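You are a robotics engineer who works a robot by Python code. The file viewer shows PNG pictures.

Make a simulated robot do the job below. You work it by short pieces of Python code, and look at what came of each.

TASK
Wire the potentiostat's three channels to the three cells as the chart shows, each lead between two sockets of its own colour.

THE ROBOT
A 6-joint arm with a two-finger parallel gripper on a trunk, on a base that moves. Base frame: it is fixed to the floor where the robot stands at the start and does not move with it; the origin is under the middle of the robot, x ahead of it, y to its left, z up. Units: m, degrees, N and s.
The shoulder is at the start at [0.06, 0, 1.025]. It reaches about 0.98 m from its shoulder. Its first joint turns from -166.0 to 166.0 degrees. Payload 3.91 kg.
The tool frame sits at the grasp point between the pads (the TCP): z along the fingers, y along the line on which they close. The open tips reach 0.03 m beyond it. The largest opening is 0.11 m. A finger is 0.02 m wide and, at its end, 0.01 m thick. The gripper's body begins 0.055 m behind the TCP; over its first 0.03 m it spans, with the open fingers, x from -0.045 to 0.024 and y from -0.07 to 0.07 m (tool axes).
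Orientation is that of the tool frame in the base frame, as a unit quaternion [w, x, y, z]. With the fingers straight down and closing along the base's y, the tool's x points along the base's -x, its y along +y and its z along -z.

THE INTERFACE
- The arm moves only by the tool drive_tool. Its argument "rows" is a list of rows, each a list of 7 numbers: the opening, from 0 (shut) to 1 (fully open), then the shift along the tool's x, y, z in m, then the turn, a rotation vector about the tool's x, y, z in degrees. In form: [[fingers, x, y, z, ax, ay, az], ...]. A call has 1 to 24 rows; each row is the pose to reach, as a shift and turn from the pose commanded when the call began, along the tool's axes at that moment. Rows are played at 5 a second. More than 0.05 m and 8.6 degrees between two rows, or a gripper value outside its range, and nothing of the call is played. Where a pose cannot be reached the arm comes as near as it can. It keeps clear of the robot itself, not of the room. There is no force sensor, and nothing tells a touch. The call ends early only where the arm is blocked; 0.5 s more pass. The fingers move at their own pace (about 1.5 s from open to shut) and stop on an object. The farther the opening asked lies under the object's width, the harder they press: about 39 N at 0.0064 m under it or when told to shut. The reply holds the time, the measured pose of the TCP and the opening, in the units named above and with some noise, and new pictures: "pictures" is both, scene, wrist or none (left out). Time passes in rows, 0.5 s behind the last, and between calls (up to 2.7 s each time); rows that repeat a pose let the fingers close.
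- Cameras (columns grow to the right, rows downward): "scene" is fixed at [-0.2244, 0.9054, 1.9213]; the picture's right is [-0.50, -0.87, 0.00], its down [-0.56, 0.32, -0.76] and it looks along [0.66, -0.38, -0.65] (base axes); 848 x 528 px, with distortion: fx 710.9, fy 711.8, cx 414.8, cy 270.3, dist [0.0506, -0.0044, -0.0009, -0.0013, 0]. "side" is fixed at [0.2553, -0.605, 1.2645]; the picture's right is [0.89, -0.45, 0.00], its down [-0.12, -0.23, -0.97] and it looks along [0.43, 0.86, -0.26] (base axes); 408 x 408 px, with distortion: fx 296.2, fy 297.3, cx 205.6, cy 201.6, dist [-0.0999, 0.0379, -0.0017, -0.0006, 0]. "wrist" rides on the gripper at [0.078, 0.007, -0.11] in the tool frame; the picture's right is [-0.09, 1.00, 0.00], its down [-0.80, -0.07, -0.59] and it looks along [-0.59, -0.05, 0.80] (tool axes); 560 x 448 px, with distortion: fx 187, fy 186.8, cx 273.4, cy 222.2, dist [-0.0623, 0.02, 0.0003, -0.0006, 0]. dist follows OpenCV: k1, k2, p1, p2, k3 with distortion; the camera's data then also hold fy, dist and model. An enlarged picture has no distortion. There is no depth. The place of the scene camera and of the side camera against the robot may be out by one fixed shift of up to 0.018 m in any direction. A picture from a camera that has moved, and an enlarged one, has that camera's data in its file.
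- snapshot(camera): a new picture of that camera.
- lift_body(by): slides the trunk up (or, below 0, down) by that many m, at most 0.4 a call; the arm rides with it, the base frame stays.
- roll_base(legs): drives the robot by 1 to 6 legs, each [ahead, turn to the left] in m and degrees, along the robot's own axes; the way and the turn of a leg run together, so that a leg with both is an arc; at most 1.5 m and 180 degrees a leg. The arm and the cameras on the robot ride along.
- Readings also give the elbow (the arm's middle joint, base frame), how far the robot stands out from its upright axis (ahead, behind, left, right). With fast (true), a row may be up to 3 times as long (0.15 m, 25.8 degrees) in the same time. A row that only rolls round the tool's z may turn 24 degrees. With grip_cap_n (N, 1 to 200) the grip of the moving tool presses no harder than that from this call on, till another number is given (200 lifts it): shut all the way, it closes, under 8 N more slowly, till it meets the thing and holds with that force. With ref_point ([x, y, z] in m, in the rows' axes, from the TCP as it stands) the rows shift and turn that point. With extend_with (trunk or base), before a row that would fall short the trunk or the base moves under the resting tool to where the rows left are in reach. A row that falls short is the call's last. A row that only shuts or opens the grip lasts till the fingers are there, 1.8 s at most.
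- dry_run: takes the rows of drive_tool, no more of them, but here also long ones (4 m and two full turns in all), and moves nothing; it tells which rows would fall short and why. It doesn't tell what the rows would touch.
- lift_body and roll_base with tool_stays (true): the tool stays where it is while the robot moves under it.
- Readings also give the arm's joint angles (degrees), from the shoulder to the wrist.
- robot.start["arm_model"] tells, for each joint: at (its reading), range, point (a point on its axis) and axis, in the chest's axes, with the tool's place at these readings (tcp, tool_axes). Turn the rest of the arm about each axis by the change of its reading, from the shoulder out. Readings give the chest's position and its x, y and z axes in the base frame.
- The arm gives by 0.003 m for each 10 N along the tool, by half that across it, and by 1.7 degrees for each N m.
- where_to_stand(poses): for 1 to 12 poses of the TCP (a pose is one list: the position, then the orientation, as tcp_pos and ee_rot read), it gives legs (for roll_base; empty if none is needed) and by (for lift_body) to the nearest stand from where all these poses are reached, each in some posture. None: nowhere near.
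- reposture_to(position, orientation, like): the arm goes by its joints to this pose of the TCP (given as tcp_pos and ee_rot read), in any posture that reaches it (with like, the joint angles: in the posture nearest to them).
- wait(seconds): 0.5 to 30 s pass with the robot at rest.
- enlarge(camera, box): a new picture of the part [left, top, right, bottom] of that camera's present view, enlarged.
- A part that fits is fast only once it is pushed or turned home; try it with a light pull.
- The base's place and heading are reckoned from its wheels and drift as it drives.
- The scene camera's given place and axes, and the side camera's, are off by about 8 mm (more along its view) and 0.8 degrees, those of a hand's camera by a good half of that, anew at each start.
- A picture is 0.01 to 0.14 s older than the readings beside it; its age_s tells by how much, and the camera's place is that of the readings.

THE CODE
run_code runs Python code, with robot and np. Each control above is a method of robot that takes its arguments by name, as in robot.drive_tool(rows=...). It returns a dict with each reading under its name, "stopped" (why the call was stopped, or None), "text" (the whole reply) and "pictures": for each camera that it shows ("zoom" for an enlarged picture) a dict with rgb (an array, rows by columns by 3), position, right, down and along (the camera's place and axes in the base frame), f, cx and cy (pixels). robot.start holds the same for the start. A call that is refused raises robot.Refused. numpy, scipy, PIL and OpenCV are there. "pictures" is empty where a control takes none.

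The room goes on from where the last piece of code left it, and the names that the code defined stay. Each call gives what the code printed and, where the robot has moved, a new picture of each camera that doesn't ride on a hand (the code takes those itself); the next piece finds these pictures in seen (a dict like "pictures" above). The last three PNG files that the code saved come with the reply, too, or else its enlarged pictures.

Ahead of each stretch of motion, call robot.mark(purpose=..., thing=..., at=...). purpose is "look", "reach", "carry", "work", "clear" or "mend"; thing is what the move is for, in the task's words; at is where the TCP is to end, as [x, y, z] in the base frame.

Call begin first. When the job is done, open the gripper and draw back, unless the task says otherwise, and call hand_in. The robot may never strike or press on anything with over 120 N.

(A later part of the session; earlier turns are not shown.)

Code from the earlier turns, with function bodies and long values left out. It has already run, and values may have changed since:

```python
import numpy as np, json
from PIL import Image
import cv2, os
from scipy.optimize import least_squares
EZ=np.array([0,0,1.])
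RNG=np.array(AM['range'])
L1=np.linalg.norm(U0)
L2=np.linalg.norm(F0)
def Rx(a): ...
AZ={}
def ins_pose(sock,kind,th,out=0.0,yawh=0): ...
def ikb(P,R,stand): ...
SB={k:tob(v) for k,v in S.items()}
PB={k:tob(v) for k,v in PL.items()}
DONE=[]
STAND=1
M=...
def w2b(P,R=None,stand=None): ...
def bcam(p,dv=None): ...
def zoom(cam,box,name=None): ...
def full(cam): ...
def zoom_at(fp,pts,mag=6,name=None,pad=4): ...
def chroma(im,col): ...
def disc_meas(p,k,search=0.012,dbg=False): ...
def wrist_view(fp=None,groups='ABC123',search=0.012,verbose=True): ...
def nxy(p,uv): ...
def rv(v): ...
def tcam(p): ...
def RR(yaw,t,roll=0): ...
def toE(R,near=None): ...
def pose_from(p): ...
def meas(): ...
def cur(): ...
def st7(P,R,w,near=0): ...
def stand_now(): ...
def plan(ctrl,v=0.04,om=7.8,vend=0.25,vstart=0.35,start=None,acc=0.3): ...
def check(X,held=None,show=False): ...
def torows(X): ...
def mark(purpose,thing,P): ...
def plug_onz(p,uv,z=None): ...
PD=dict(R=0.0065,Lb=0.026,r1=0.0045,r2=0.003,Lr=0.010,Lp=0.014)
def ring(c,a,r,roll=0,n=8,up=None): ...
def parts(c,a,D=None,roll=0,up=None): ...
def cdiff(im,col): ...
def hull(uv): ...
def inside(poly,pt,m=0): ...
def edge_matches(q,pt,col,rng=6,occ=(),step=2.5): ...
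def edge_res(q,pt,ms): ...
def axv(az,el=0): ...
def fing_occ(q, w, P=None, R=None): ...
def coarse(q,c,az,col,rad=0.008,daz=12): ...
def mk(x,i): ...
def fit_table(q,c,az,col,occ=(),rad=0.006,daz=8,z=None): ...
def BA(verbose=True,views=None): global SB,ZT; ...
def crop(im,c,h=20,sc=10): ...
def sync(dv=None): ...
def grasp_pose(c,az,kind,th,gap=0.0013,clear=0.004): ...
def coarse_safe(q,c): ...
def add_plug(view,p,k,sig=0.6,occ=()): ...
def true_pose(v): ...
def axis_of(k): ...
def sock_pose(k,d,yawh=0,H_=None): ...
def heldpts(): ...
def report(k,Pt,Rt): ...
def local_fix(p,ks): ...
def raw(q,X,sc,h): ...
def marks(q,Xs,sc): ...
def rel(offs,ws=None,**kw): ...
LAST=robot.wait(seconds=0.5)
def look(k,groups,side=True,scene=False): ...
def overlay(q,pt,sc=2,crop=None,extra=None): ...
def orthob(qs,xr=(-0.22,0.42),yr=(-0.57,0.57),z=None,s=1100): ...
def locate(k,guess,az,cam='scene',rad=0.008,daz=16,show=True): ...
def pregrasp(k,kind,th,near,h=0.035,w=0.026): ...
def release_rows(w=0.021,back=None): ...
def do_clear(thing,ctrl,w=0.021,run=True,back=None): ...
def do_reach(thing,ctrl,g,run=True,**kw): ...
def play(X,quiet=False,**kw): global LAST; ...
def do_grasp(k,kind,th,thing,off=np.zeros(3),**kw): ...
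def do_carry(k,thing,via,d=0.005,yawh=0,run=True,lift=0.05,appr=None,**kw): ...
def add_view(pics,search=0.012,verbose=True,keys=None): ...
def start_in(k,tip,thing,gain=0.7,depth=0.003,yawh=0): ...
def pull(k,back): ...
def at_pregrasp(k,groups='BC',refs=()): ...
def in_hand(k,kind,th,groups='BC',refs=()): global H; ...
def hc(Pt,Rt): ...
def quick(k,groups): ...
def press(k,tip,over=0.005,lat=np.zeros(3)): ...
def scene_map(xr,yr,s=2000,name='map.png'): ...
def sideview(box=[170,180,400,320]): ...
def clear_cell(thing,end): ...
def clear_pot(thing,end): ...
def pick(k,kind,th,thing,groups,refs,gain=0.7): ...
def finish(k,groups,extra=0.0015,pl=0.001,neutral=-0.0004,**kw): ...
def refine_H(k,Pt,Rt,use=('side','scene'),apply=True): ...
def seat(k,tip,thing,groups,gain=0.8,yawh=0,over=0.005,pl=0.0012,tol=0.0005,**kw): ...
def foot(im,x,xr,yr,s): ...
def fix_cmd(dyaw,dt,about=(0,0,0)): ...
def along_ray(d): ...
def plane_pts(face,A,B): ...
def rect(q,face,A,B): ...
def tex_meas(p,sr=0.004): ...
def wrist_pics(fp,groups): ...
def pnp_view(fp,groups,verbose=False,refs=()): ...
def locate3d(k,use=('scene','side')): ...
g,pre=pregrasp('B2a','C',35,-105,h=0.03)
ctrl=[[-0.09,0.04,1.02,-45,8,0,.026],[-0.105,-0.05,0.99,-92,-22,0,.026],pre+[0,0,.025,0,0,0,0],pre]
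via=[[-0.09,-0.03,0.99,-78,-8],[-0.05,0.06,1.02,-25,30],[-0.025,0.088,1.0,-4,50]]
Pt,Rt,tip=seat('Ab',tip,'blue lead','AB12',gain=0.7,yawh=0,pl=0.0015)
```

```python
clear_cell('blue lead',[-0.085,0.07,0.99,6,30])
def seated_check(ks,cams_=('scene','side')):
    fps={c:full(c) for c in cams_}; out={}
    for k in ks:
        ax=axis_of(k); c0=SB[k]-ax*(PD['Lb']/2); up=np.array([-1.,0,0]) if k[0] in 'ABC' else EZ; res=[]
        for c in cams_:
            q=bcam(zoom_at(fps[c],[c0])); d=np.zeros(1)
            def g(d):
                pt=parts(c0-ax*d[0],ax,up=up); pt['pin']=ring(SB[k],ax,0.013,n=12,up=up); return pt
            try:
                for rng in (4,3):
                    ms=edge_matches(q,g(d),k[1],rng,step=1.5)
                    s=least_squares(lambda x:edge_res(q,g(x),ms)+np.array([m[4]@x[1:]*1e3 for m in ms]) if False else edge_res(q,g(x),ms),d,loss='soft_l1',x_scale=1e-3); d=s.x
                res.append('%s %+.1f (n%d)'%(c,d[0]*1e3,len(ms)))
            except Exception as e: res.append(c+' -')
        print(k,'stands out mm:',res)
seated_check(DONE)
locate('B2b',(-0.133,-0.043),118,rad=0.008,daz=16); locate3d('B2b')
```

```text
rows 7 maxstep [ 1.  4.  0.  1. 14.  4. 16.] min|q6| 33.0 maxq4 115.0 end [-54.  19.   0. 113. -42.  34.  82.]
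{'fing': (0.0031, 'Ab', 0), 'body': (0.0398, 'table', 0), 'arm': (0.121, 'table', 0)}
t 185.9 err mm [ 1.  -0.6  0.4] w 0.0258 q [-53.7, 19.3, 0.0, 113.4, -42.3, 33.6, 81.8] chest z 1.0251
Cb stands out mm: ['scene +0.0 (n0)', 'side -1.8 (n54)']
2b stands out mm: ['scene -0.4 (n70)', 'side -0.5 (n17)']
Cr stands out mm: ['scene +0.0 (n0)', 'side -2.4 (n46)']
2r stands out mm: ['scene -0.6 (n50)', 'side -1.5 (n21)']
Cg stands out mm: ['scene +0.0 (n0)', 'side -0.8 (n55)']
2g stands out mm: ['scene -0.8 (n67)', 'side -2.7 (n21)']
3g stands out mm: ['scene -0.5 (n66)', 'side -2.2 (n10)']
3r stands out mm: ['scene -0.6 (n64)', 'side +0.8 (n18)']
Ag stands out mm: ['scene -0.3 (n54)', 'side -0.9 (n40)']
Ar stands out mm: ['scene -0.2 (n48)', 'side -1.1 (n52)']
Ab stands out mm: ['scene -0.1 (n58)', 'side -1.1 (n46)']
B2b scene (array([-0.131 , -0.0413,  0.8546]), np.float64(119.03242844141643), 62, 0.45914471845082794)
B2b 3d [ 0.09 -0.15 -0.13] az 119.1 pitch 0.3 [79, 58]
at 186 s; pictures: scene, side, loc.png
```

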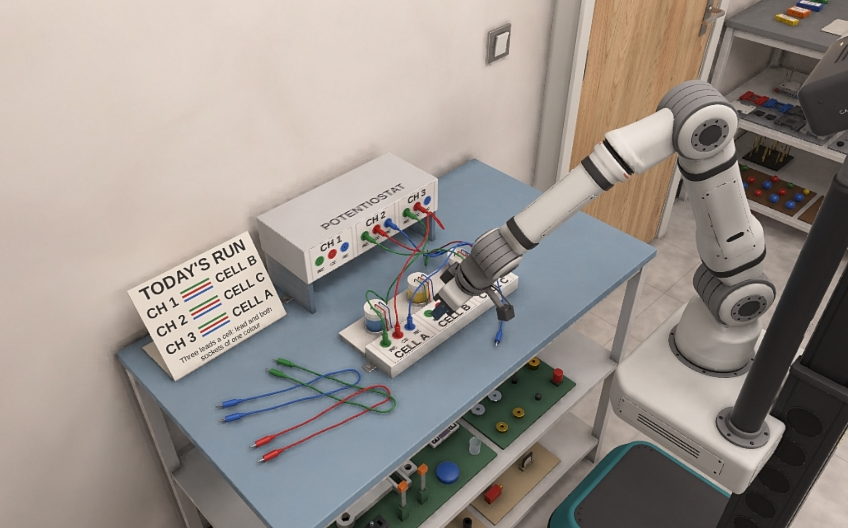

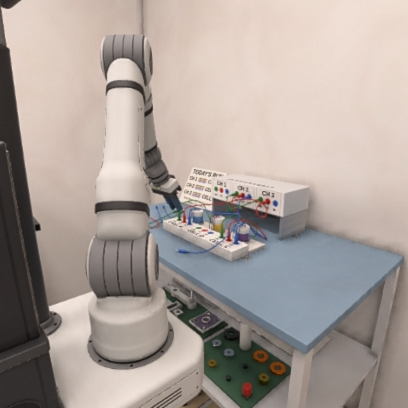

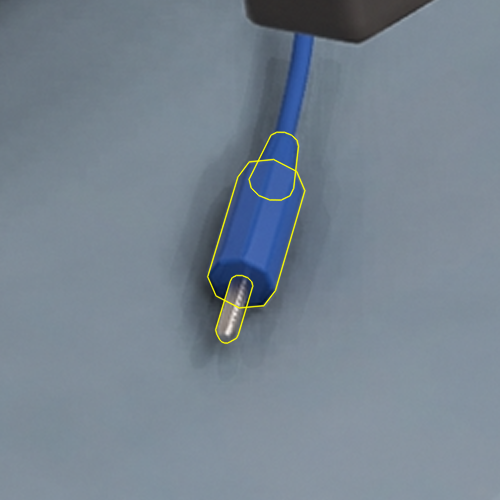

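```python
g,pre=pregrasp('B2b','P',10,120,h=0.03)
ctrl=[[-0.105,0.02,1.0,40,10,0,.026],[-0.125,-0.04,0.985,100,8,0,.026],pre+[0,0,.02,0,0,0,0],pre]
do_reach('blue lead',ctrl,g,vend=0.15)
Pt,Rt=pick('B2b','P',10,'blue lead','ABC',['none'][:0])
via=[[-0.11,-0.08,1.03,90,10],[0.0,-0.17,1.13,45,10],[0.12,-0.175,1.1,8,10]]
X=do_carry('3b','blue lead',via,d=0.005,run=False,appr=[-0.012,0,0.035])
```

```text
rows 17 maxstep [ 2.  2.  0.  1. 10.  2. 18.] min|q6| 31.0 maxq4 124.0 end [-34.  20.   0. 124.  17.  37. -97.]
{'fing': (0.0313, 'table', 16), 'body': (0.0752, 'Cg', 16), 'arm': (0.1536, 'Cg', 16)}
t 189.8 err mm [ 0.6 -0.2  0.3] w 0.0258 q [-34.3, 19.8, 0.0, 123.6, 16.7, 36.7, -97.5] chest z 1.0252
pnp ['Bg', 'Br', 'Bb'] +13 dv [-0.95 -0.57  0.03  0.91  0.2   0.22] res 0.80 0.29
B2b (array([-0.1309, -0.0413,  0.8546]), np.float64(119.00903960005508), 178, 0.4830187201585948) shift [0.1 0.1 0. ]
hand-cmd [ 0.58 -0.49  1.02] [ 0.1  -0.17 -0.12]
t 191.6 err mm [ 1.5 -1.6  0.6] w 0.0101 q [-34.3, 23.5, 0.0, 124.4, 18.7, 32.3, -99.9] chest z 1.0251
pnp ['Bg', 'Br', 'Bb'] +10 dv [ 0.06 -0.54 -0.74  1.11  0.2   0.62] res 0.89 0.33
hand-cmd [ 1.61 -0.54  0.86] [ 0.03 -0.15 -0.12]
(array([-0.13  , -0.0408,  0.8546]), np.float64(119.14022029022402), 64, 0.8799311053567395) shift [0.91 0.49 0.  ]
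H [-2.32 -0.01 27.52] [-0.9852  0.      0.1711] ay 0.0018
rows 20 maxstep [2. 5. 0. 4. 2. 4. 9.] min|q6| 32.0 maxq4 124.0 end [-15.  34.   0.  82.  -3.  55.  17.]
{'fing': (0.014, 'table', 0), 'body': (0.0448, 'pot', 19), 'arm': (0.1339, 'pot', 19), 'held': (0.005, 'pot', 19)}
at 192 s; pictures: scene, side, w.png, o.png
```

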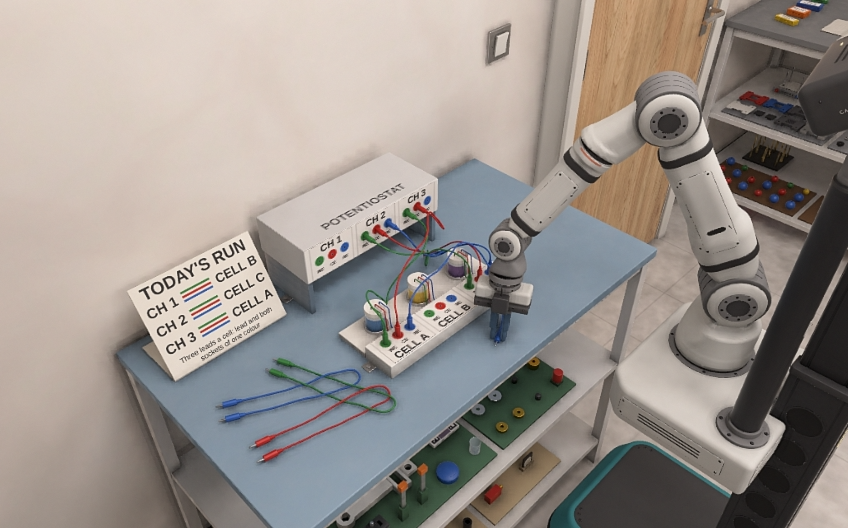

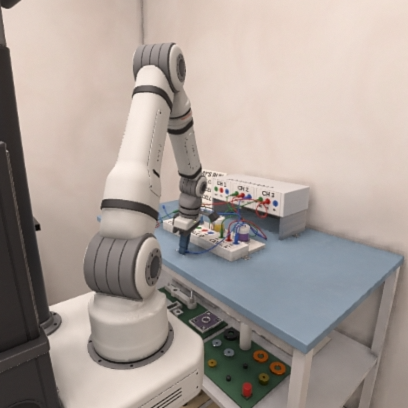

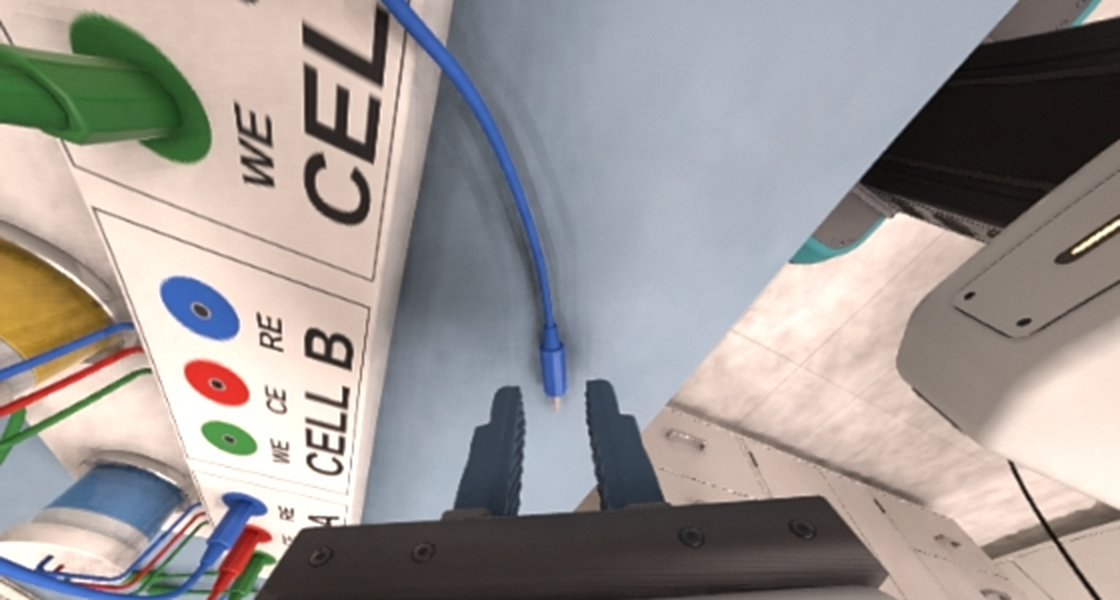

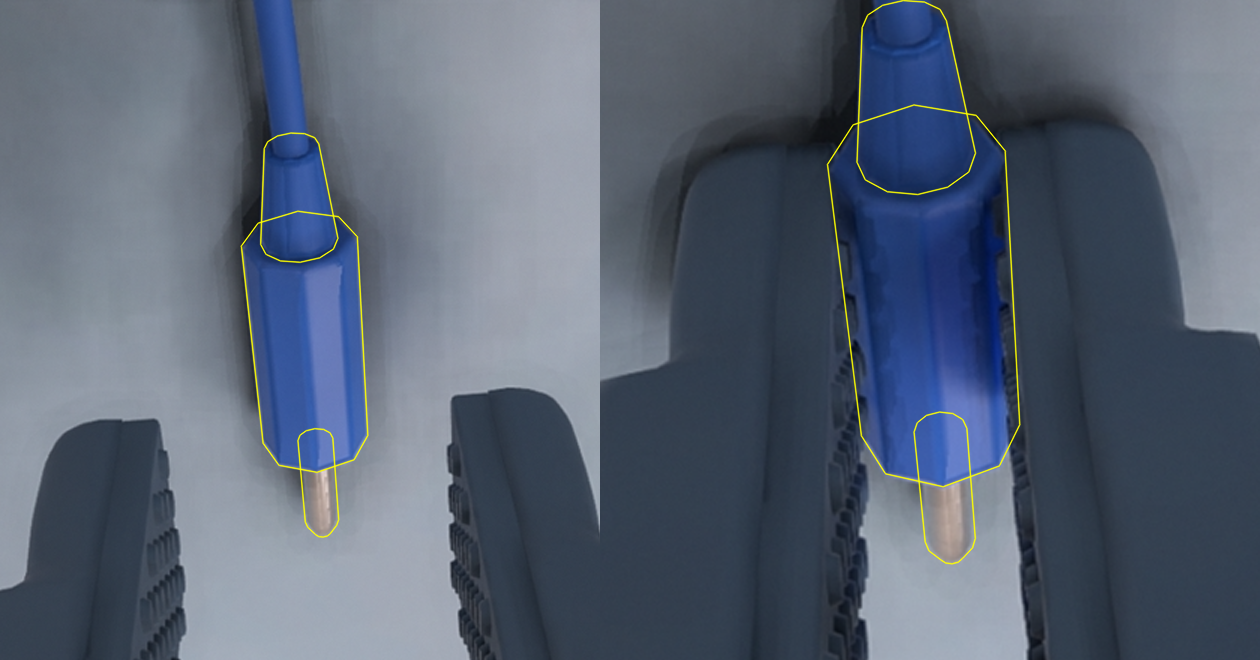

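```python
print(via, cur())
X=do_carry('3b','blue lead',via,d=0.005,appr=[-0.012,0,0.035])
Pt,Rt,tip=look('3b','123',scene=True); hc(Pt,Rt)
```

```text
[[-0.11, -0.08, 1.03, 90, 10], [0.0, -0.17, 1.13, 45, 10], [0.12, -0.175, 1.1, 8, 10]] [ -0.1283  -0.0464   0.8805 119.009   10.       0.       0.    ]
rows 20 maxstep [2. 5. 0. 4. 2. 4. 9.] min|q6| 32.0 maxq4 124.0 end [-15.  34.   0.  82.  -3.  55.  17.]
{'fing': (0.014, 'table', 0), 'body': (0.0448, 'pot', 19), 'arm': (0.1339, 'pot', 19), 'held': (0.005, 'pot', 19)}
t 196.1 err mm [ 0.5 -1.2 -1.7] w 0.0101 q [-14.6, 33.8, 0.0, 81.5, -2.9, 55.3, 16.9] chest z 1.0251
pnp ['1b'] +6 dv [-0.68 -0.98 -0.46  0.54  0.23 -0.8 ] res 0.55 0.26
3b tip-socket mm [-5.31  0.15 -0.35] axis [ 1.     -0.0008 -0.0025]
   hand-cmd [-0.25  0.06 -0.27] [-0.04 -0.14  0.24]
at 196 s; pictures: scene, side, o.png
```

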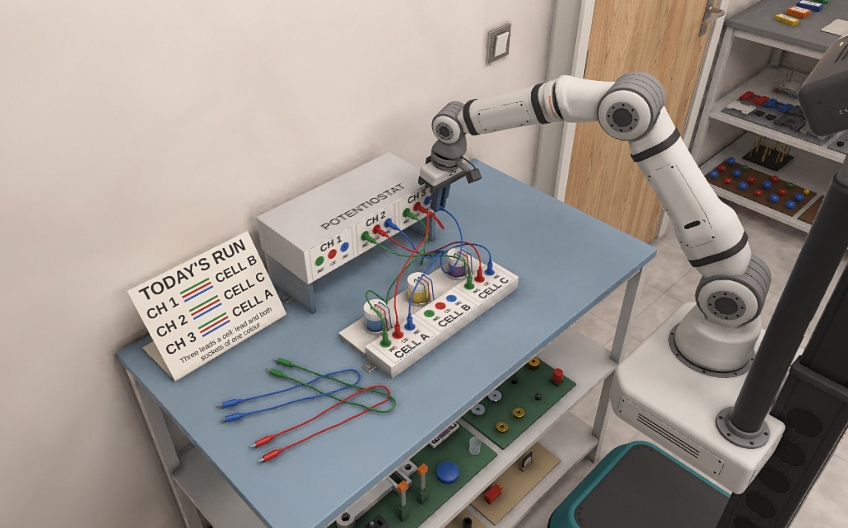

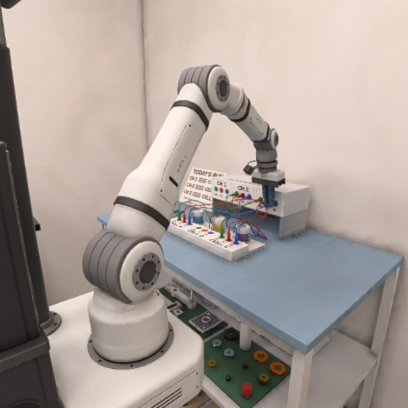

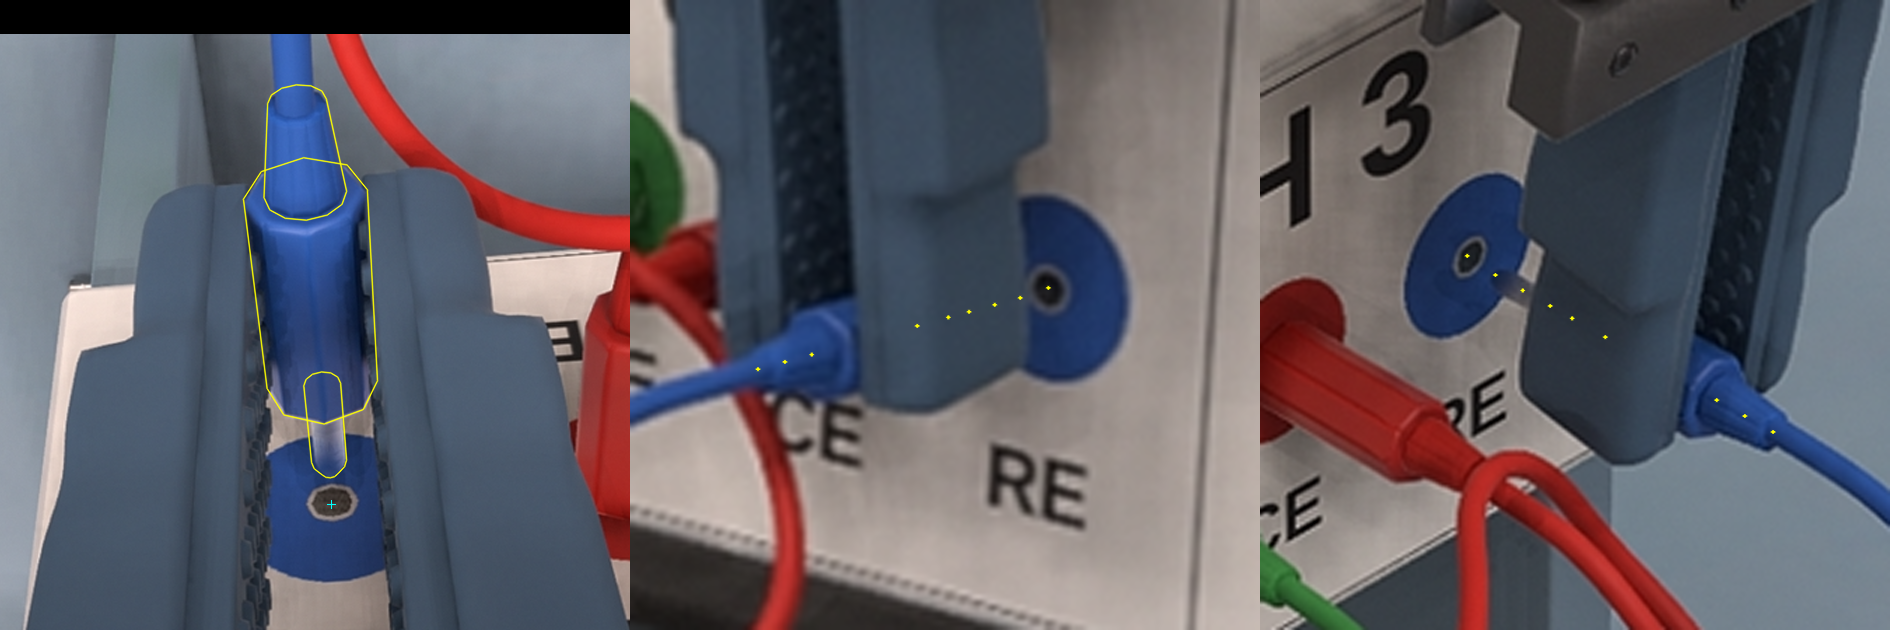

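```python
seat('3b',tip,'blue lead','123',gain=0.7,pl=0.001)
```

```text
pnp ['1b'] +6 dv [-0.68 -0.98 -0.46  0.54  0.24 -0.8 ] res 0.55 0.25
3b tip-socket mm [-5.32  0.15 -0.35] axis [ 1.     -0.0008 -0.0025]
t 197.2 err mm [1.  0.2 0.7] w 0.0101 q [-14.3, 35.1, 0.0, 79.1, -2.7, 56.6, 16.4] chest z 1.0251
pnp ['1b'] +7 dv [-0.37 -0.24 -0.7   0.41  1.19 -1.62] res 0.73 0.32
3b tip-socket mm [ 3.34 -0.15  0.04] axis [ 1.     -0.0003 -0.0073]
   hand-cmd [-0.78 -0.15  0.03] [-0.02 -0.42  0.25]
t 198.4 err mm [-4.5 -0.5 -0.2] w 0.0101 q [-14.0, 37.2, 0.0, 75.4, -2.4, 58.8, 15.9] chest z 1.0247
pnp [] +8 dv [-0.1  -0.18  0.19  0.21  0.07  0.27] res 0.36 0.15
3b tip-socket mm [13.78 -0.07 -0.08] axis [ 0.9998  0.0003 -0.0179]
   hand-cmd [-5.52 -0.14  0.28] [ 0.01 -1.02  0.19]
t 199.2 err mm [ 1.6 -0.6 -0.5] w 0.0101 q [-14.1, 36.6, 0.0, 76.5, -2.6, 57.6, 16.0] chest z 1.0242
pnp [] +8 dv [-0.25  0.27  0.09  0.05 -0.07  0.8 ] res 0.32 0.19
3b tip-socket mm [13.91 -0.01 -0.1 ] axis [ 1.      0.0019 -0.0077]
   hand-cmd [ 0.6  -0.18 -0.08] [ 0.11 -0.44  0.3 ]
SEATED 3b
at 199 s; pictures: scene, side, o.png
```

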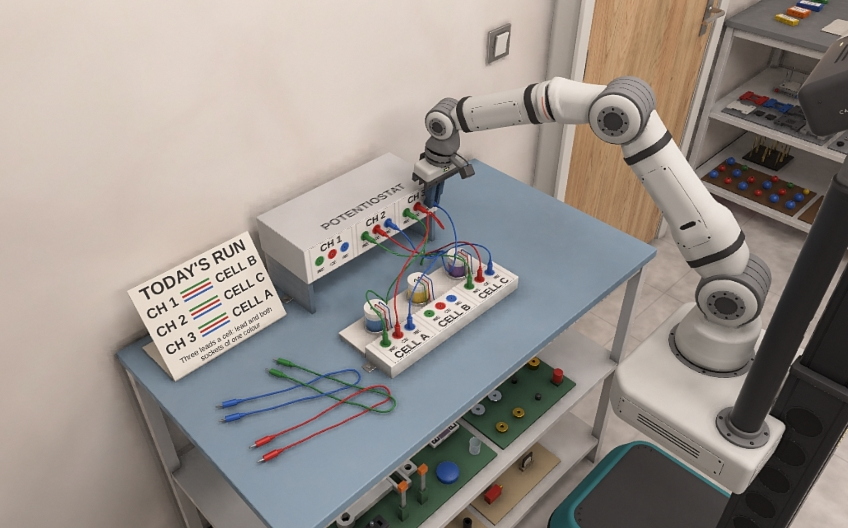

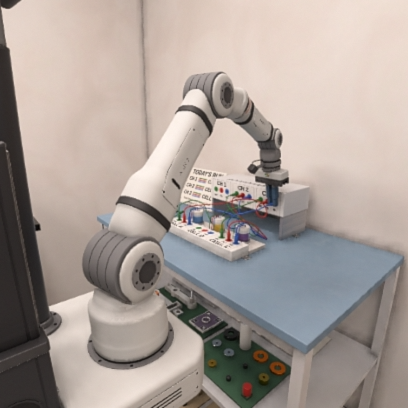

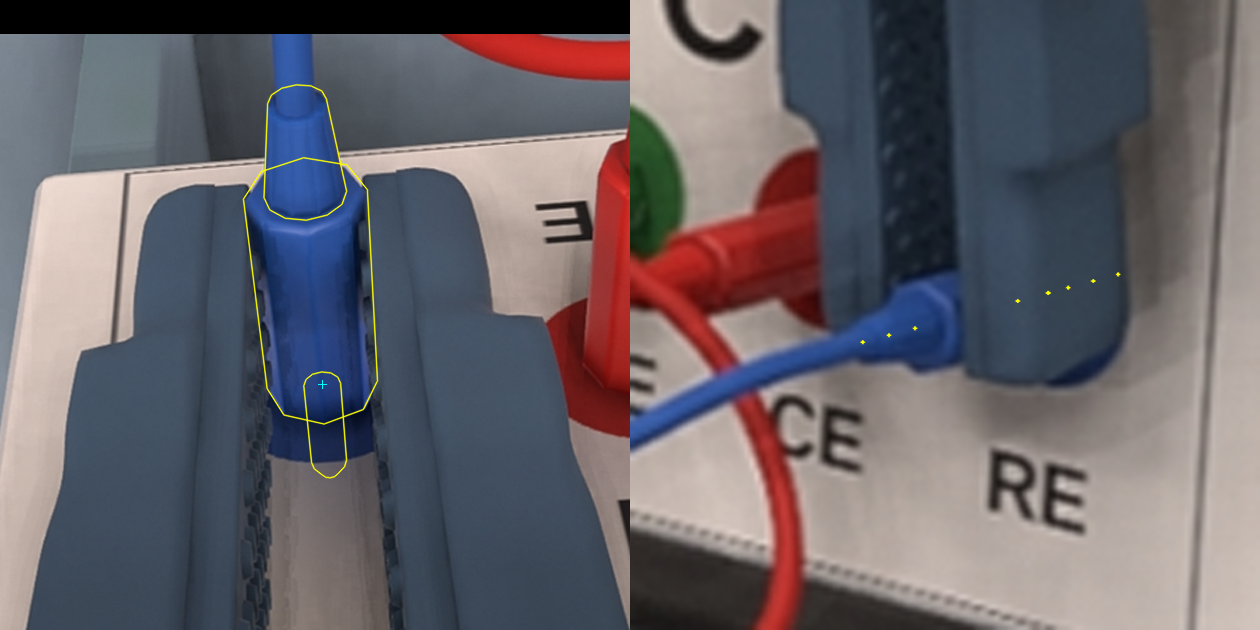

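```python
import inspect
scene_map((-0.2,0.3),(-0.1,0.55),2000)
```

```text
at 199 s; pictures: map.png
```

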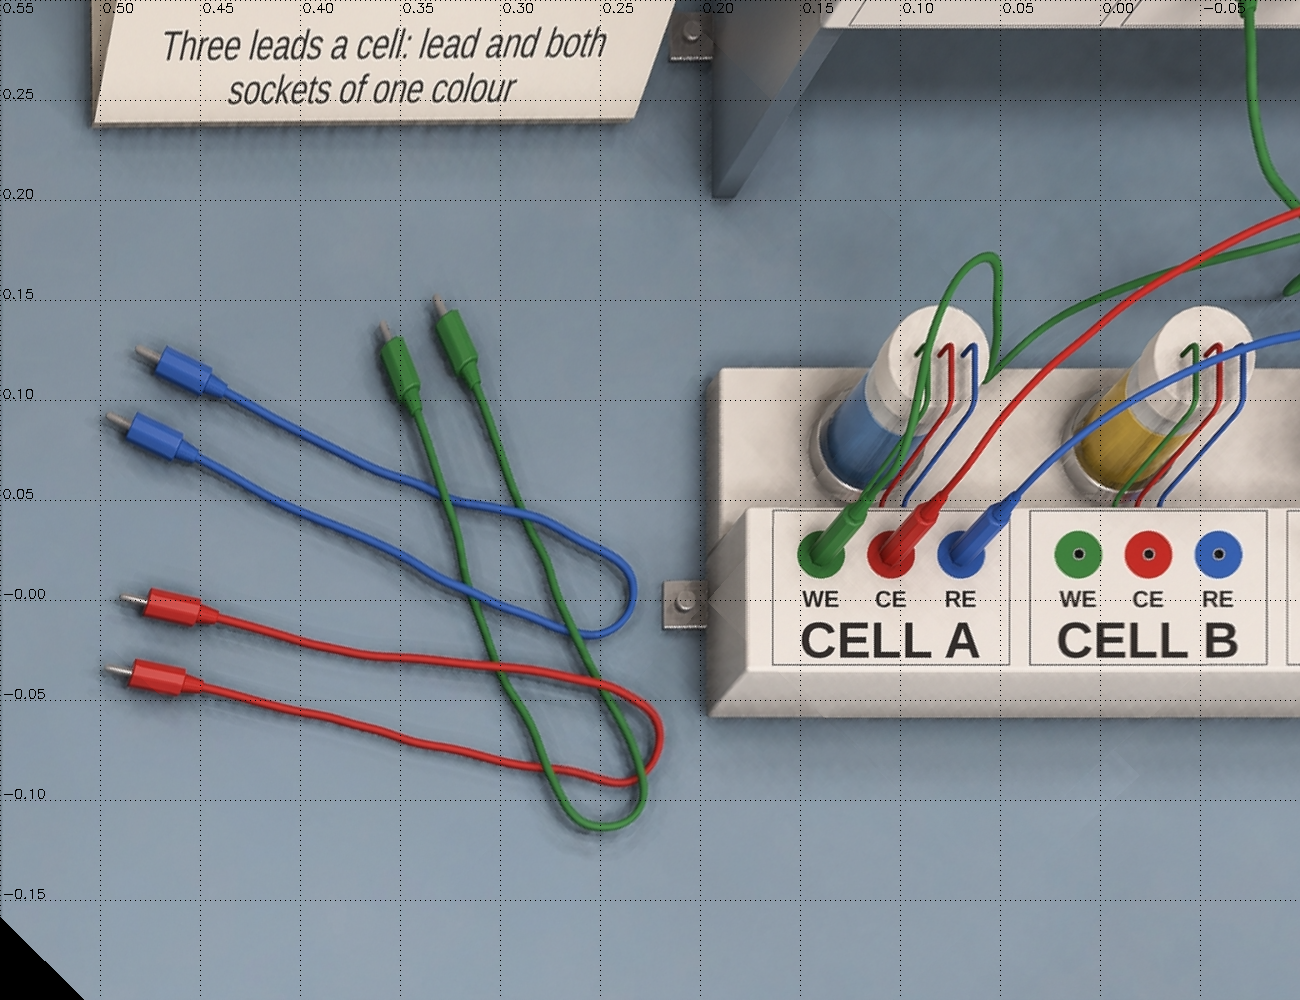

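```python
print(stand_now(), M['st'], STAND, LAST['text'])
```

```text
(np.float64(-0.5165347044818612), np.float64(-0.3217066936267658), np.float64(0.8194103509842898), np.float64(1.0242)) {0: array([0.7099, 0.3074, 0.2278]), 1: array([0.7184, 0.3043, 0.2187])} 1 time: 199.2
tcp_pos: [0.93, 0.1878, 1.0106]
ee_rot: [0.083, -0.109, 0.991, 0.011]
grip_width: 0.0101
joint angles: [-14.1, 36.6, 0.0, 76.5, -2.6, 57.6, 16.0]
elbow: [0.5803, 0.0179, 1.3233]
joints allow a turn about the tool's z of: [150.0, -190.0]
trunk travel left (down, up): [-0.45, 0.16]
robot x, y, heading: [0.288, -0.1244, 13.2]
stands out: [0.734, 0.26, 0.263, 0.263]
chest position: [0.284, -0.1218, 1.0242]
chest axes: [[0.973, 0.2309, -0.0001], [-0.2309, 0.973, -0.0002], [0.0001, 0.0002, 1.0]]
at 199 s; pictures: none, as the robot has not moved
```

```python
ps=robot.start['pictures']; print(list(ps))
ims=[Image.fromarray(ps[k]['rgb']).resize((int(ps[k]['rgb'].shape[1]*800/ps[k]['rgb'].shape[0]),800),Image.LANCZOS) for k in ps if k!='scene']
Image.fromarray(np.hstack([np.array(i) for i in ims])).save('start.png')
Image.fromarray(ps['scene']['rgb']).save('start_scene.png')
fp=full('wrist'); Image.fromarray(fp['rgb']).resize((1120,896),Image.LANCZOS).save('w.png')
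print(robot.start['text'][:1500])
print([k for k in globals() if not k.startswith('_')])
```

```text
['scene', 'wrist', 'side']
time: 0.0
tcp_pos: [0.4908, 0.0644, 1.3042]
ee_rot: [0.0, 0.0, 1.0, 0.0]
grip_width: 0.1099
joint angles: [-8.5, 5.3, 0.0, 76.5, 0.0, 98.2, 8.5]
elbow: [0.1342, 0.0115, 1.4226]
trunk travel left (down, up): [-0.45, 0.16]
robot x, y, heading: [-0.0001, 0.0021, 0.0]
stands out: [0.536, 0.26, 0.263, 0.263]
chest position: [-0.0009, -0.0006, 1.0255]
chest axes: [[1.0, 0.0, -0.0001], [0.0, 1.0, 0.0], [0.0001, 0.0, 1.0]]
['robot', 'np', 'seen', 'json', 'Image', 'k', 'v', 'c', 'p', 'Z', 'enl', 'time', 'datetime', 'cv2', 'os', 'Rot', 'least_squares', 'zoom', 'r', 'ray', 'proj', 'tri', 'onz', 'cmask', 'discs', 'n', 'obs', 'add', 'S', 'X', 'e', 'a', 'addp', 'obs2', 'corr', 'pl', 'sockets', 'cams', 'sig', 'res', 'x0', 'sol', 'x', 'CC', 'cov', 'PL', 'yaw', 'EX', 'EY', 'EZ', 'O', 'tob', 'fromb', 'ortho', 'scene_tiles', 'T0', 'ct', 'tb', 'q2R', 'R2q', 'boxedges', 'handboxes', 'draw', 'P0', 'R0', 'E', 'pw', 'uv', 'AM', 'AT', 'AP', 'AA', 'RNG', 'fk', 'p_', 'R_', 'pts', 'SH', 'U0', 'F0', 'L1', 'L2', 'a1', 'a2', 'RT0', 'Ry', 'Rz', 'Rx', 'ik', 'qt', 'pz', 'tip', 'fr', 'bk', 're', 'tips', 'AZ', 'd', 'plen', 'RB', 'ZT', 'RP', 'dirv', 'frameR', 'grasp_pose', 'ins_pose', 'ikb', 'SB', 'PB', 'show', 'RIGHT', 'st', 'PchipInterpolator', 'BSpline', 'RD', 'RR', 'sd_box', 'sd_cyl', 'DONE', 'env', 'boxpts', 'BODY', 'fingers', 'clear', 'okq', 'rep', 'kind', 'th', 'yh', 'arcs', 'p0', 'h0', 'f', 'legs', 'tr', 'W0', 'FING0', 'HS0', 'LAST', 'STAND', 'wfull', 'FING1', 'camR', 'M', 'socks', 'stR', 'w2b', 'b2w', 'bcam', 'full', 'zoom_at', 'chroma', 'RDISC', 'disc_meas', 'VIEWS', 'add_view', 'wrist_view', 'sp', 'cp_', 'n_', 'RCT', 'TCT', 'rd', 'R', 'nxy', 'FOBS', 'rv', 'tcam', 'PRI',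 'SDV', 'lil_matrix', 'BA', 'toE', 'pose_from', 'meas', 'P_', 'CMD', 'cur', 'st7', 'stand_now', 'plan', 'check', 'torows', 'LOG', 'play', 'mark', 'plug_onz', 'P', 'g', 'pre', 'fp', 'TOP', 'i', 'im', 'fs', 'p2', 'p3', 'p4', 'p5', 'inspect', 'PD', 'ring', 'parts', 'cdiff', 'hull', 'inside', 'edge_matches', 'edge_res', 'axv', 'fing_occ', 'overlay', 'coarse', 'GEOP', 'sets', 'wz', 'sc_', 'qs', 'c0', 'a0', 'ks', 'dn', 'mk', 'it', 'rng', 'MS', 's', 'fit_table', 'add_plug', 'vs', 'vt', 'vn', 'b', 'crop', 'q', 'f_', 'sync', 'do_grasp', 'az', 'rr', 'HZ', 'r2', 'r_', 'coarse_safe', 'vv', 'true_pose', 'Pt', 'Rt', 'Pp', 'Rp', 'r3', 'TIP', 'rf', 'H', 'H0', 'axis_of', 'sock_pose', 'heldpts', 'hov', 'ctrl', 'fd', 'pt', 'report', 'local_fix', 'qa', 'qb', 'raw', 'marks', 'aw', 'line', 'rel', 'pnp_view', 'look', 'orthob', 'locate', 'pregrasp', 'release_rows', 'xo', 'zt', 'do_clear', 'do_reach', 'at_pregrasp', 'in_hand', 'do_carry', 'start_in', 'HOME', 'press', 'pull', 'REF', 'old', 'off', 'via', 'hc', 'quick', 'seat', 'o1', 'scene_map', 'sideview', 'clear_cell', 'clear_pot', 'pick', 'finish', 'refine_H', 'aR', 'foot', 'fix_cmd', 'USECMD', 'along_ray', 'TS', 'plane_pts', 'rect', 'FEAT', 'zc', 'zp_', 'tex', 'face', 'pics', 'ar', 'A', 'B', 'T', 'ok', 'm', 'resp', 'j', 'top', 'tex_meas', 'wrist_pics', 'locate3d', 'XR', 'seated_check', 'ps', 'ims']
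at 199 s; pictures: start.png, start_scene.png, w.png
```

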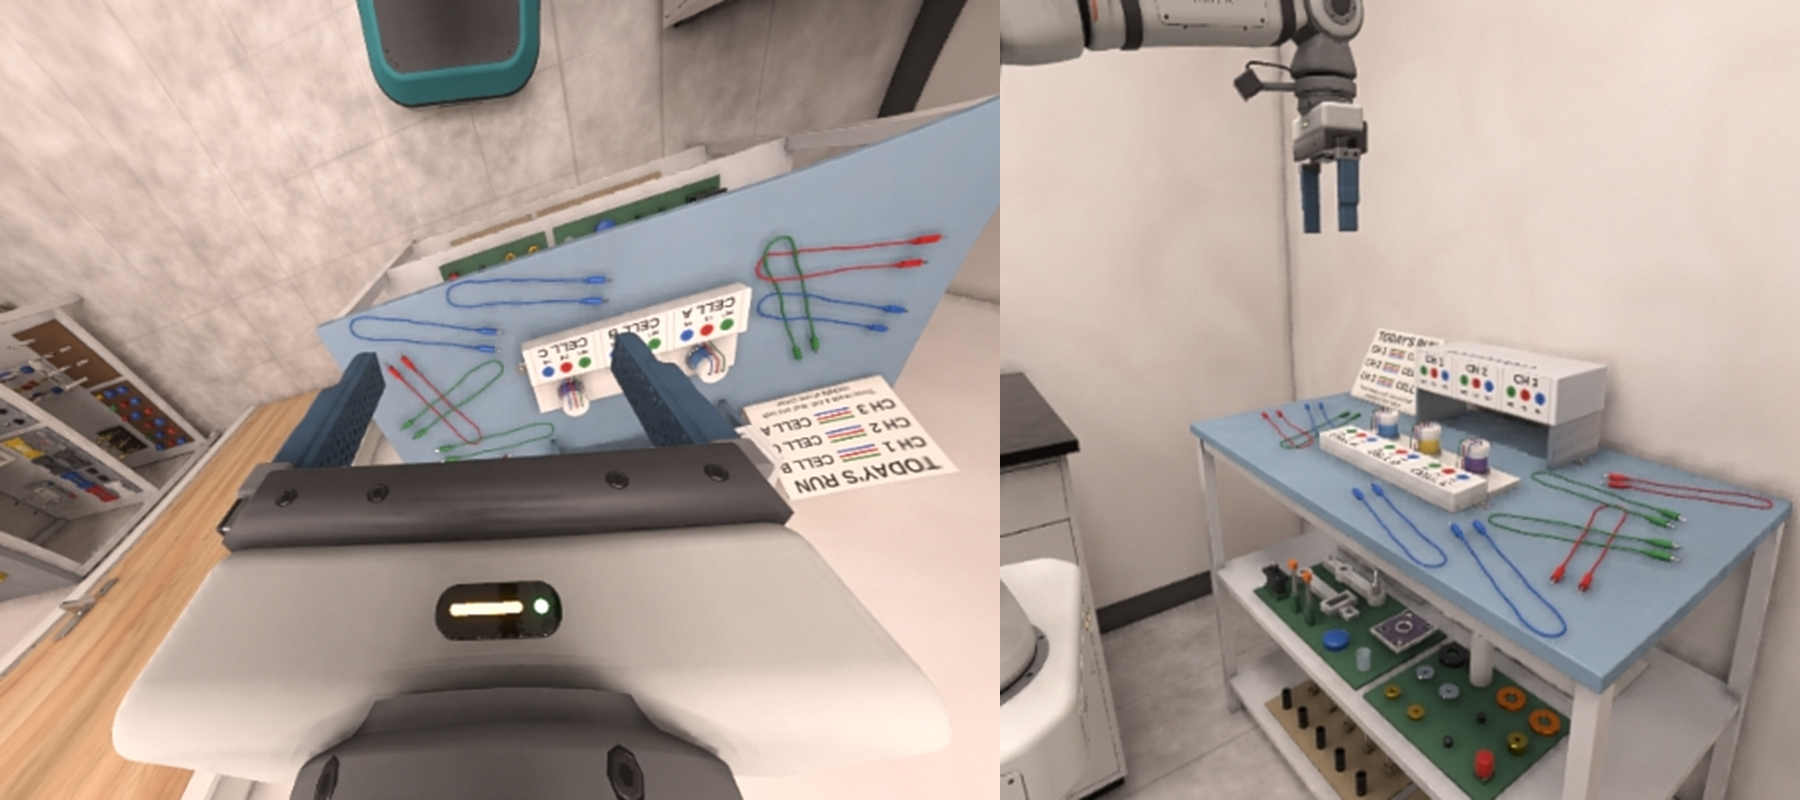

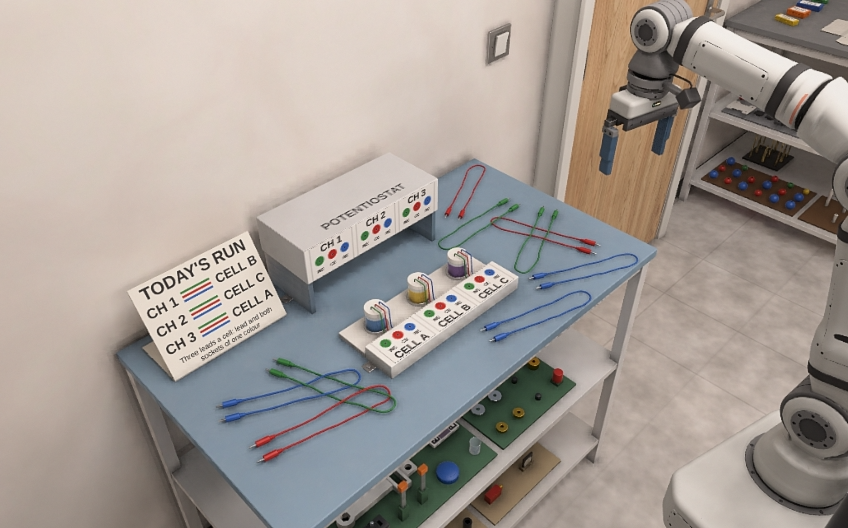

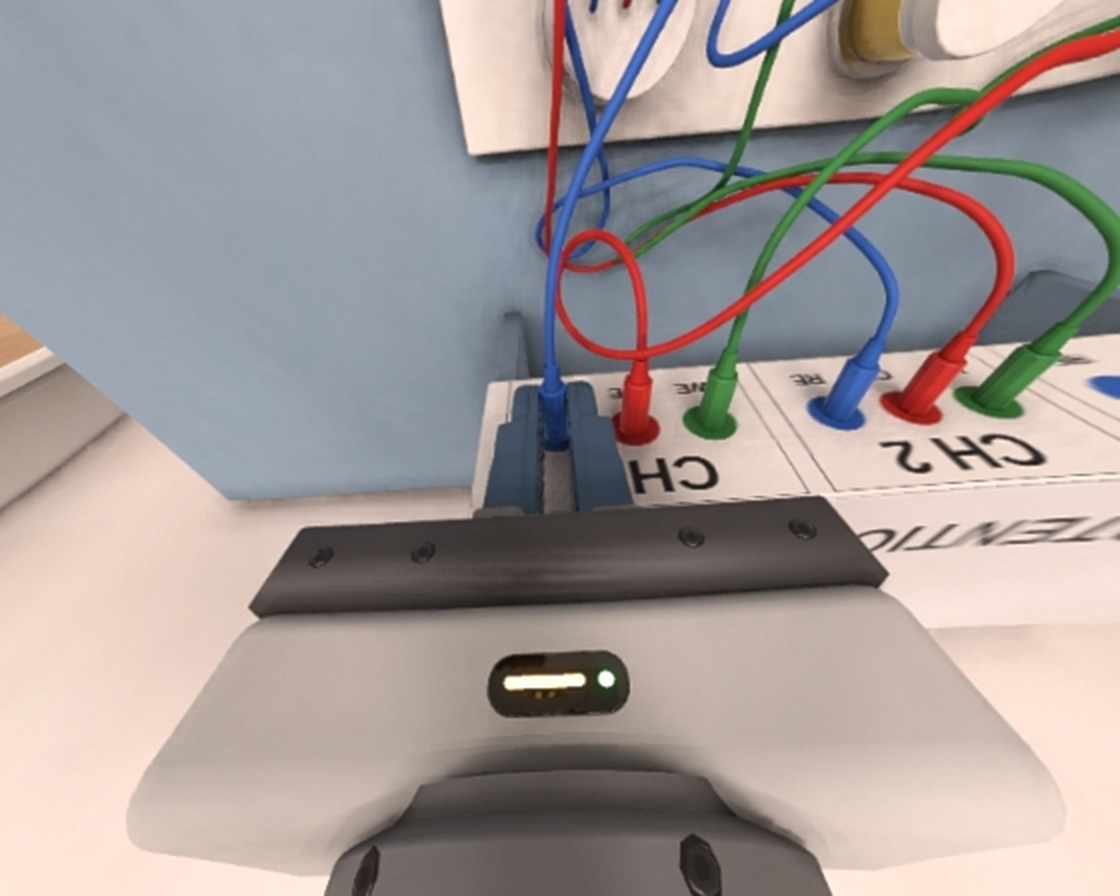

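```python
def undist(p,uv,dist,f,fy,cx,cy):
    K=np.array([[f,0,cx],[0,fy,cy],[0,0,1]]); xy=cv2.undistortPoints(np.array([[uv]],float),K,np.array(dist))[0,0]
    return xy[0]*np.array(p['right'])+xy[1]*np.array(p['down'])+np.array(p['along'])
def hit(p,uv,z):
    d=undist(p,uv,p['dist'],p['f'],p['fy'],p['cx'],p['cy']); o=np.array(p['position']); return o+d*(z-o[2])/d[2]
s=408/800
print('cab bottom side',w2b(hit(ps['side'],((1124-1000)*s,778*s),0.05),stand=0))
print('wall foot',w2b(hit(ps['side'],((1150-1000)*s,620*s),0.0),stand=0))
print('cab top',w2b(hit(ps['side'],((1078-1000)*s,445*s),0.9),stand=0))
s=448/800
for uv in [(665,28),(730,3)]: print('cab wrist',w2b(hit(ps['wrist'],(uv[0]*s,uv[1]*s),0.05),stand=0))
for z in (0.2,0.3):
  print('base',[hit(ps['wrist'],(u*s,v*s),z).round(3) for u,v in [(358,5),(372,70),(385,95),(410,106),(450,104),(500,97),(525,82),(537,55),(540,5)]])
```

```text
cab bottom side [-0.5037  0.4283  0.05  ]
wall foot [-0.2461  1.086   0.    ]
cab top [-0.4804  0.3765  0.9   ]
cab wrist [-0.4806  0.4161  0.05  ]
cab wrist [-0.4705  0.5849  0.05  ]
base [array([ 0.072, -0.224,  0.2  ]), array([ 0.189, -0.223,  0.2  ]), array([ 0.242, -0.202,  0.2  ]), array([ 0.272, -0.138,  0.2  ]), array([ 0.279, -0.025,  0.2  ]), array([0.276, 0.116, 0.2  ]), array([0.25 , 0.186, 0.2  ]), array([0.199, 0.219, 0.2  ]), array([0.111, 0.227, 0.2  ])]
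base [array([ 0.1  , -0.199,  0.3  ]), array([ 0.207, -0.199,  0.3  ]), array([ 0.256, -0.179,  0.3  ]), array([ 0.284, -0.121,  0.3  ]), array([ 0.29 , -0.017,  0.3  ]), array([0.287, 0.112, 0.3  ]), array([0.263, 0.177, 0.3  ]), array([0.216, 0.207, 0.3  ]), array([0.136, 0.214, 0.3  ])]
at 199 s; pictures: none, as the robot has not moved
```

```python
for k,c,az in [('G1a',(0.129,0.322),23.5),('G1b',(0.115,0.350),20.6),('B1a',(0.115,0.459),63.7),('B1b',(0.082,0.474),64.6),('R1a',(-0.004,0.4645),77.3),('R1b',(-0.039,0.472),78.5)]:
    locate(k,c,az,show=False)
print(L1,L2,RNG)
def qq(P,R,st):
    s=ikb(P,R,st); return None if s is None else [np.round(q[[0,1,3,4,5,6]]).astype(int).tolist() for q in s[:1]]
for st in [(-0.53,-0.13,20,1.025),(-0.53,-0.08,20,1.025),(-0.53,0.0,20,1.025),(-0.53,0.07,10,1.025),(-0.50,-0.16,90,1.025),(-0.50,0.06,90,1.025)]:
    print(st)
    for k in ['G1a','B1a','B1b','R1a']: print('  P',k,qq(*grasp_pose(PB[k],AZ[k],'P',10),st))
    for k in ['G1b','B1a','R1b']: print('  C',k,qq(*grasp_pose(PB[k],AZ[k],'C',40),st))
    print('  1g',qq(*ins_pose(SB['1g'],'P',10),st))
    for k in ['Bg','Bb']:
        print('  ',k,[(yh,qq(*ins_pose(SB[k],'C',40,0,yh),st)) for yh in (-12,0,12)])
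```

```text
G1a scene (array([0.1284, 0.3218, 0.8546]), np.float64(23.529415785152732), 81, 0.5138676956550472)
G1b scene (array([0.115 , 0.3498, 0.8546]), np.float64(20.576557788138302), 81, 0.41150160010490594)
B1a scene (array([0.1144, 0.4585, 0.8546]), np.float64(63.681271841932784), 97, 0.27008643688486506)
B1b scene (array([0.0815, 0.473 , 0.8546]), np.float64(64.62985620205146), 99, 0.2770946294465982)
R1a scene (array([-0.0038,  0.4639,  0.8546]), np.float64(77.3264025828269), 102, 0.4331758546236623)
R1b scene (array([-0.0386,  0.4718,  0.8546]), np.float64(78.44516229068404), 101, 0.4245168841600297)
0.4017092231950866 0.3718833419232435 [[-164.  164.]
 [ -84.  118.]
 [   0.    0.]
 [   2.  147.]
 [-164.  164.]
 [-115.  115.]
 [-172.  172.]]
(-0.53, -0.13, 20, 1.025)
  P G1a [[-16, 56, 61, -3, 53, 14]]
  P B1a None
  P B1b [[-25, 73, 26, 3, 71, -20]]
  P R1a [[-29, 57, 59, 6, 55, -31]]
  C G1b [[-22, 47, 88, -64, 15, -100]]
  C B1a [[-20, 56, 69, 42, 23, 122]]
  C R1b [[-27, 46, 91, 69, 21, 87]]
  1g [[-3, 45, 62, -4, 64, 25]]
   Bg [(-12, [[-12, 22, 138, -120, 37, 157]]), (0, [[-6, 20, 142, -143, 34, 166]]), (12, [[0, 19, 143, -169, 33, 176]])]
   Bb [(-12, [[-1, 20, 143, -135, 36, 164]]), (0, [[5, 18, 145, -160, 35, 173]]), (12, [[13, 18, 146, 174, 34, -178]])]
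(-0.53, -0.08, 20, 1.025)
  P G1a [[-13, 51, 70, -2, 49, 11]]
  P B1a [[-20, 66, 41, 4, 64, -25]]
  P B1b [[-23, 62, 49, 4, 60, -24]]
  P R1a [[-26, 51, 71, 7, 49, -35]]
  C G1b [[-18, 43, 96, -78, 12, -88]]
  C B1a [[-16, 52, 78, 52, 22, 108]]
  C R1b [[-24, 42, 99, 78, 22, 75]]
  1g [[1, 42, 67, -4, 61, 21]]
   Bg [(-12, [[-4, 20, 142, -131, 37, 162]]), (0, [[2, 19, 145, -156, 35, 171]]), (12, [[9, 18, 146, 178, 34, -179]])]
   Bb [(-12, [[8, 19, 145, -148, 36, 169]]), (0, [[15, 18, 147, -173, 35, 178]]), (12, [[22, 18, 146, 161, 35, -173]])]
(-0.53, 0.0, 20, 1.025)
  P G1a [[-7, 46, 81, -1, 43, 4]]
  P B1a [[-15, 55, 62, 6, 54, -32]]
  P B1b [[-18, 53, 68, 6, 51, -30]]
  P R1a [[-21, 43, 86, 9, 43, -42]]
  C G1b [[-12, 39, 105, -117, 8, -55]]
  C B1a [[-10, 47, 89, 66, 23, 89]]
  C R1b [[-17, 37, 109, 87, 25, 60]]
  1g [[7, 38, 74, -3, 58, 14]]
   Bg [(-12, [[10, 18, 146, -151, 36, 170]]), (0, [[17, 18, 147, -176, 35, 179]]), (12, [[25, 18, 146, 158, 35, -172]])]
   Bb [(-12, [[23, 18, 146, -168, 35, 176]]), (0, [[31, 18, 146, 166, 35, -175]]), (12, [[37, 19, 144, 140, 36, -166]])]
(-0.53, 0.07, 10, 1.025)
  P G1a [[-12, 43, 88, 0, 40, -2]]
  P B1a [[-21, 50, 73, 7, 49, -37]]
  P B1b [[-24, 47, 79, 7, 46, -36]]
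  P R1a [[-27, 39, 95, 10, 39, -48]]
  C G1b [[-16, 36, 112, -155, 8, -21]]
  C B1a [[-15, 43, 96, 73, 25, 77]]
  C R1b [[-21, 34, 116, 89, 28, 51]]
  1g [[3, 36, 77, -2, 57, 8]]
   Bg [(-12, [[12, 18, 147, -166, 35, 175]]), (0, [[19, 18, 147, 168, 35, -176]]), (12, [[26, 19, 145, 142, 36, -167]])]
   Bb [(-12, [[25, 19, 145, 176, 34, -179]]), (0, [[32, 19, 144, 150, 35, -169]]), (12, [[37, 21, 141, 126, 37, -160]])]
(-0.5, -0.16, 90, 1.025)
  P G1a [[56, 59, 55, -2, 56, 12]]
  P B1a None
  P B1b None
  P R1a [[43, 59, 55, 6, 57, -33]]
  C G1b [[50, 48, 85, -57, 15, -109]]
  C B1a [[52, 58, 64, 40, 26, 123]]
  C R1b [[45, 47, 88, 65, 23, 89]]
  1g [[68, 49, 54, -4, 68, 23]]
   Bg [(-12, [[62, 23, 135, -122, 36, 156]]), (0, [[67, 22, 138, -146, 32, 166]]), (12, [[73, 21, 140, -173, 31, 177]])]
   Bb [(-12, [[72, 21, 139, -137, 34, 163]]), (0, [[78, 20, 142, -163, 32, 173]]), (12, [[85, 20, 142, 170, 32, -176]])]
(-0.5, 0.06, 90, 1.025)
  P G1a [[73, 44, 85, 2, 41, -7]]
  P B1a [[63, 51, 71, 8, 50, -41]]
  P B1b [[61, 48, 77, 8, 47, -40]]
  P R1a [[58, 39, 95, 11, 40, -54]]
  C G1b [[70, 37, 109, 179, 6, 1]]
  C B1a [[70, 44, 93, 69, 28, 78]]
  C R1b [[65, 34, 115, 83, 31, 52]]
  1g [[87, 40, 70, -1, 60, 4]]
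   Bg [(-12, [[98, 20, 142, -175, 32, 178]]), (0, [[105, 21, 141, 158, 32, -171]]), (12, [[111, 22, 138, 133, 35, -161]])]
   Bb [(-12, [[110, 22, 139, 168, 31, -175]]), (0, [[116, 22, 137, 141, 32, -163]]), (12, [[121, 24, 133, 118, 36, -154]])]
at 199 s; pictures: 968_zoom.png, 970_zoom.png, 972_zoom.png
```

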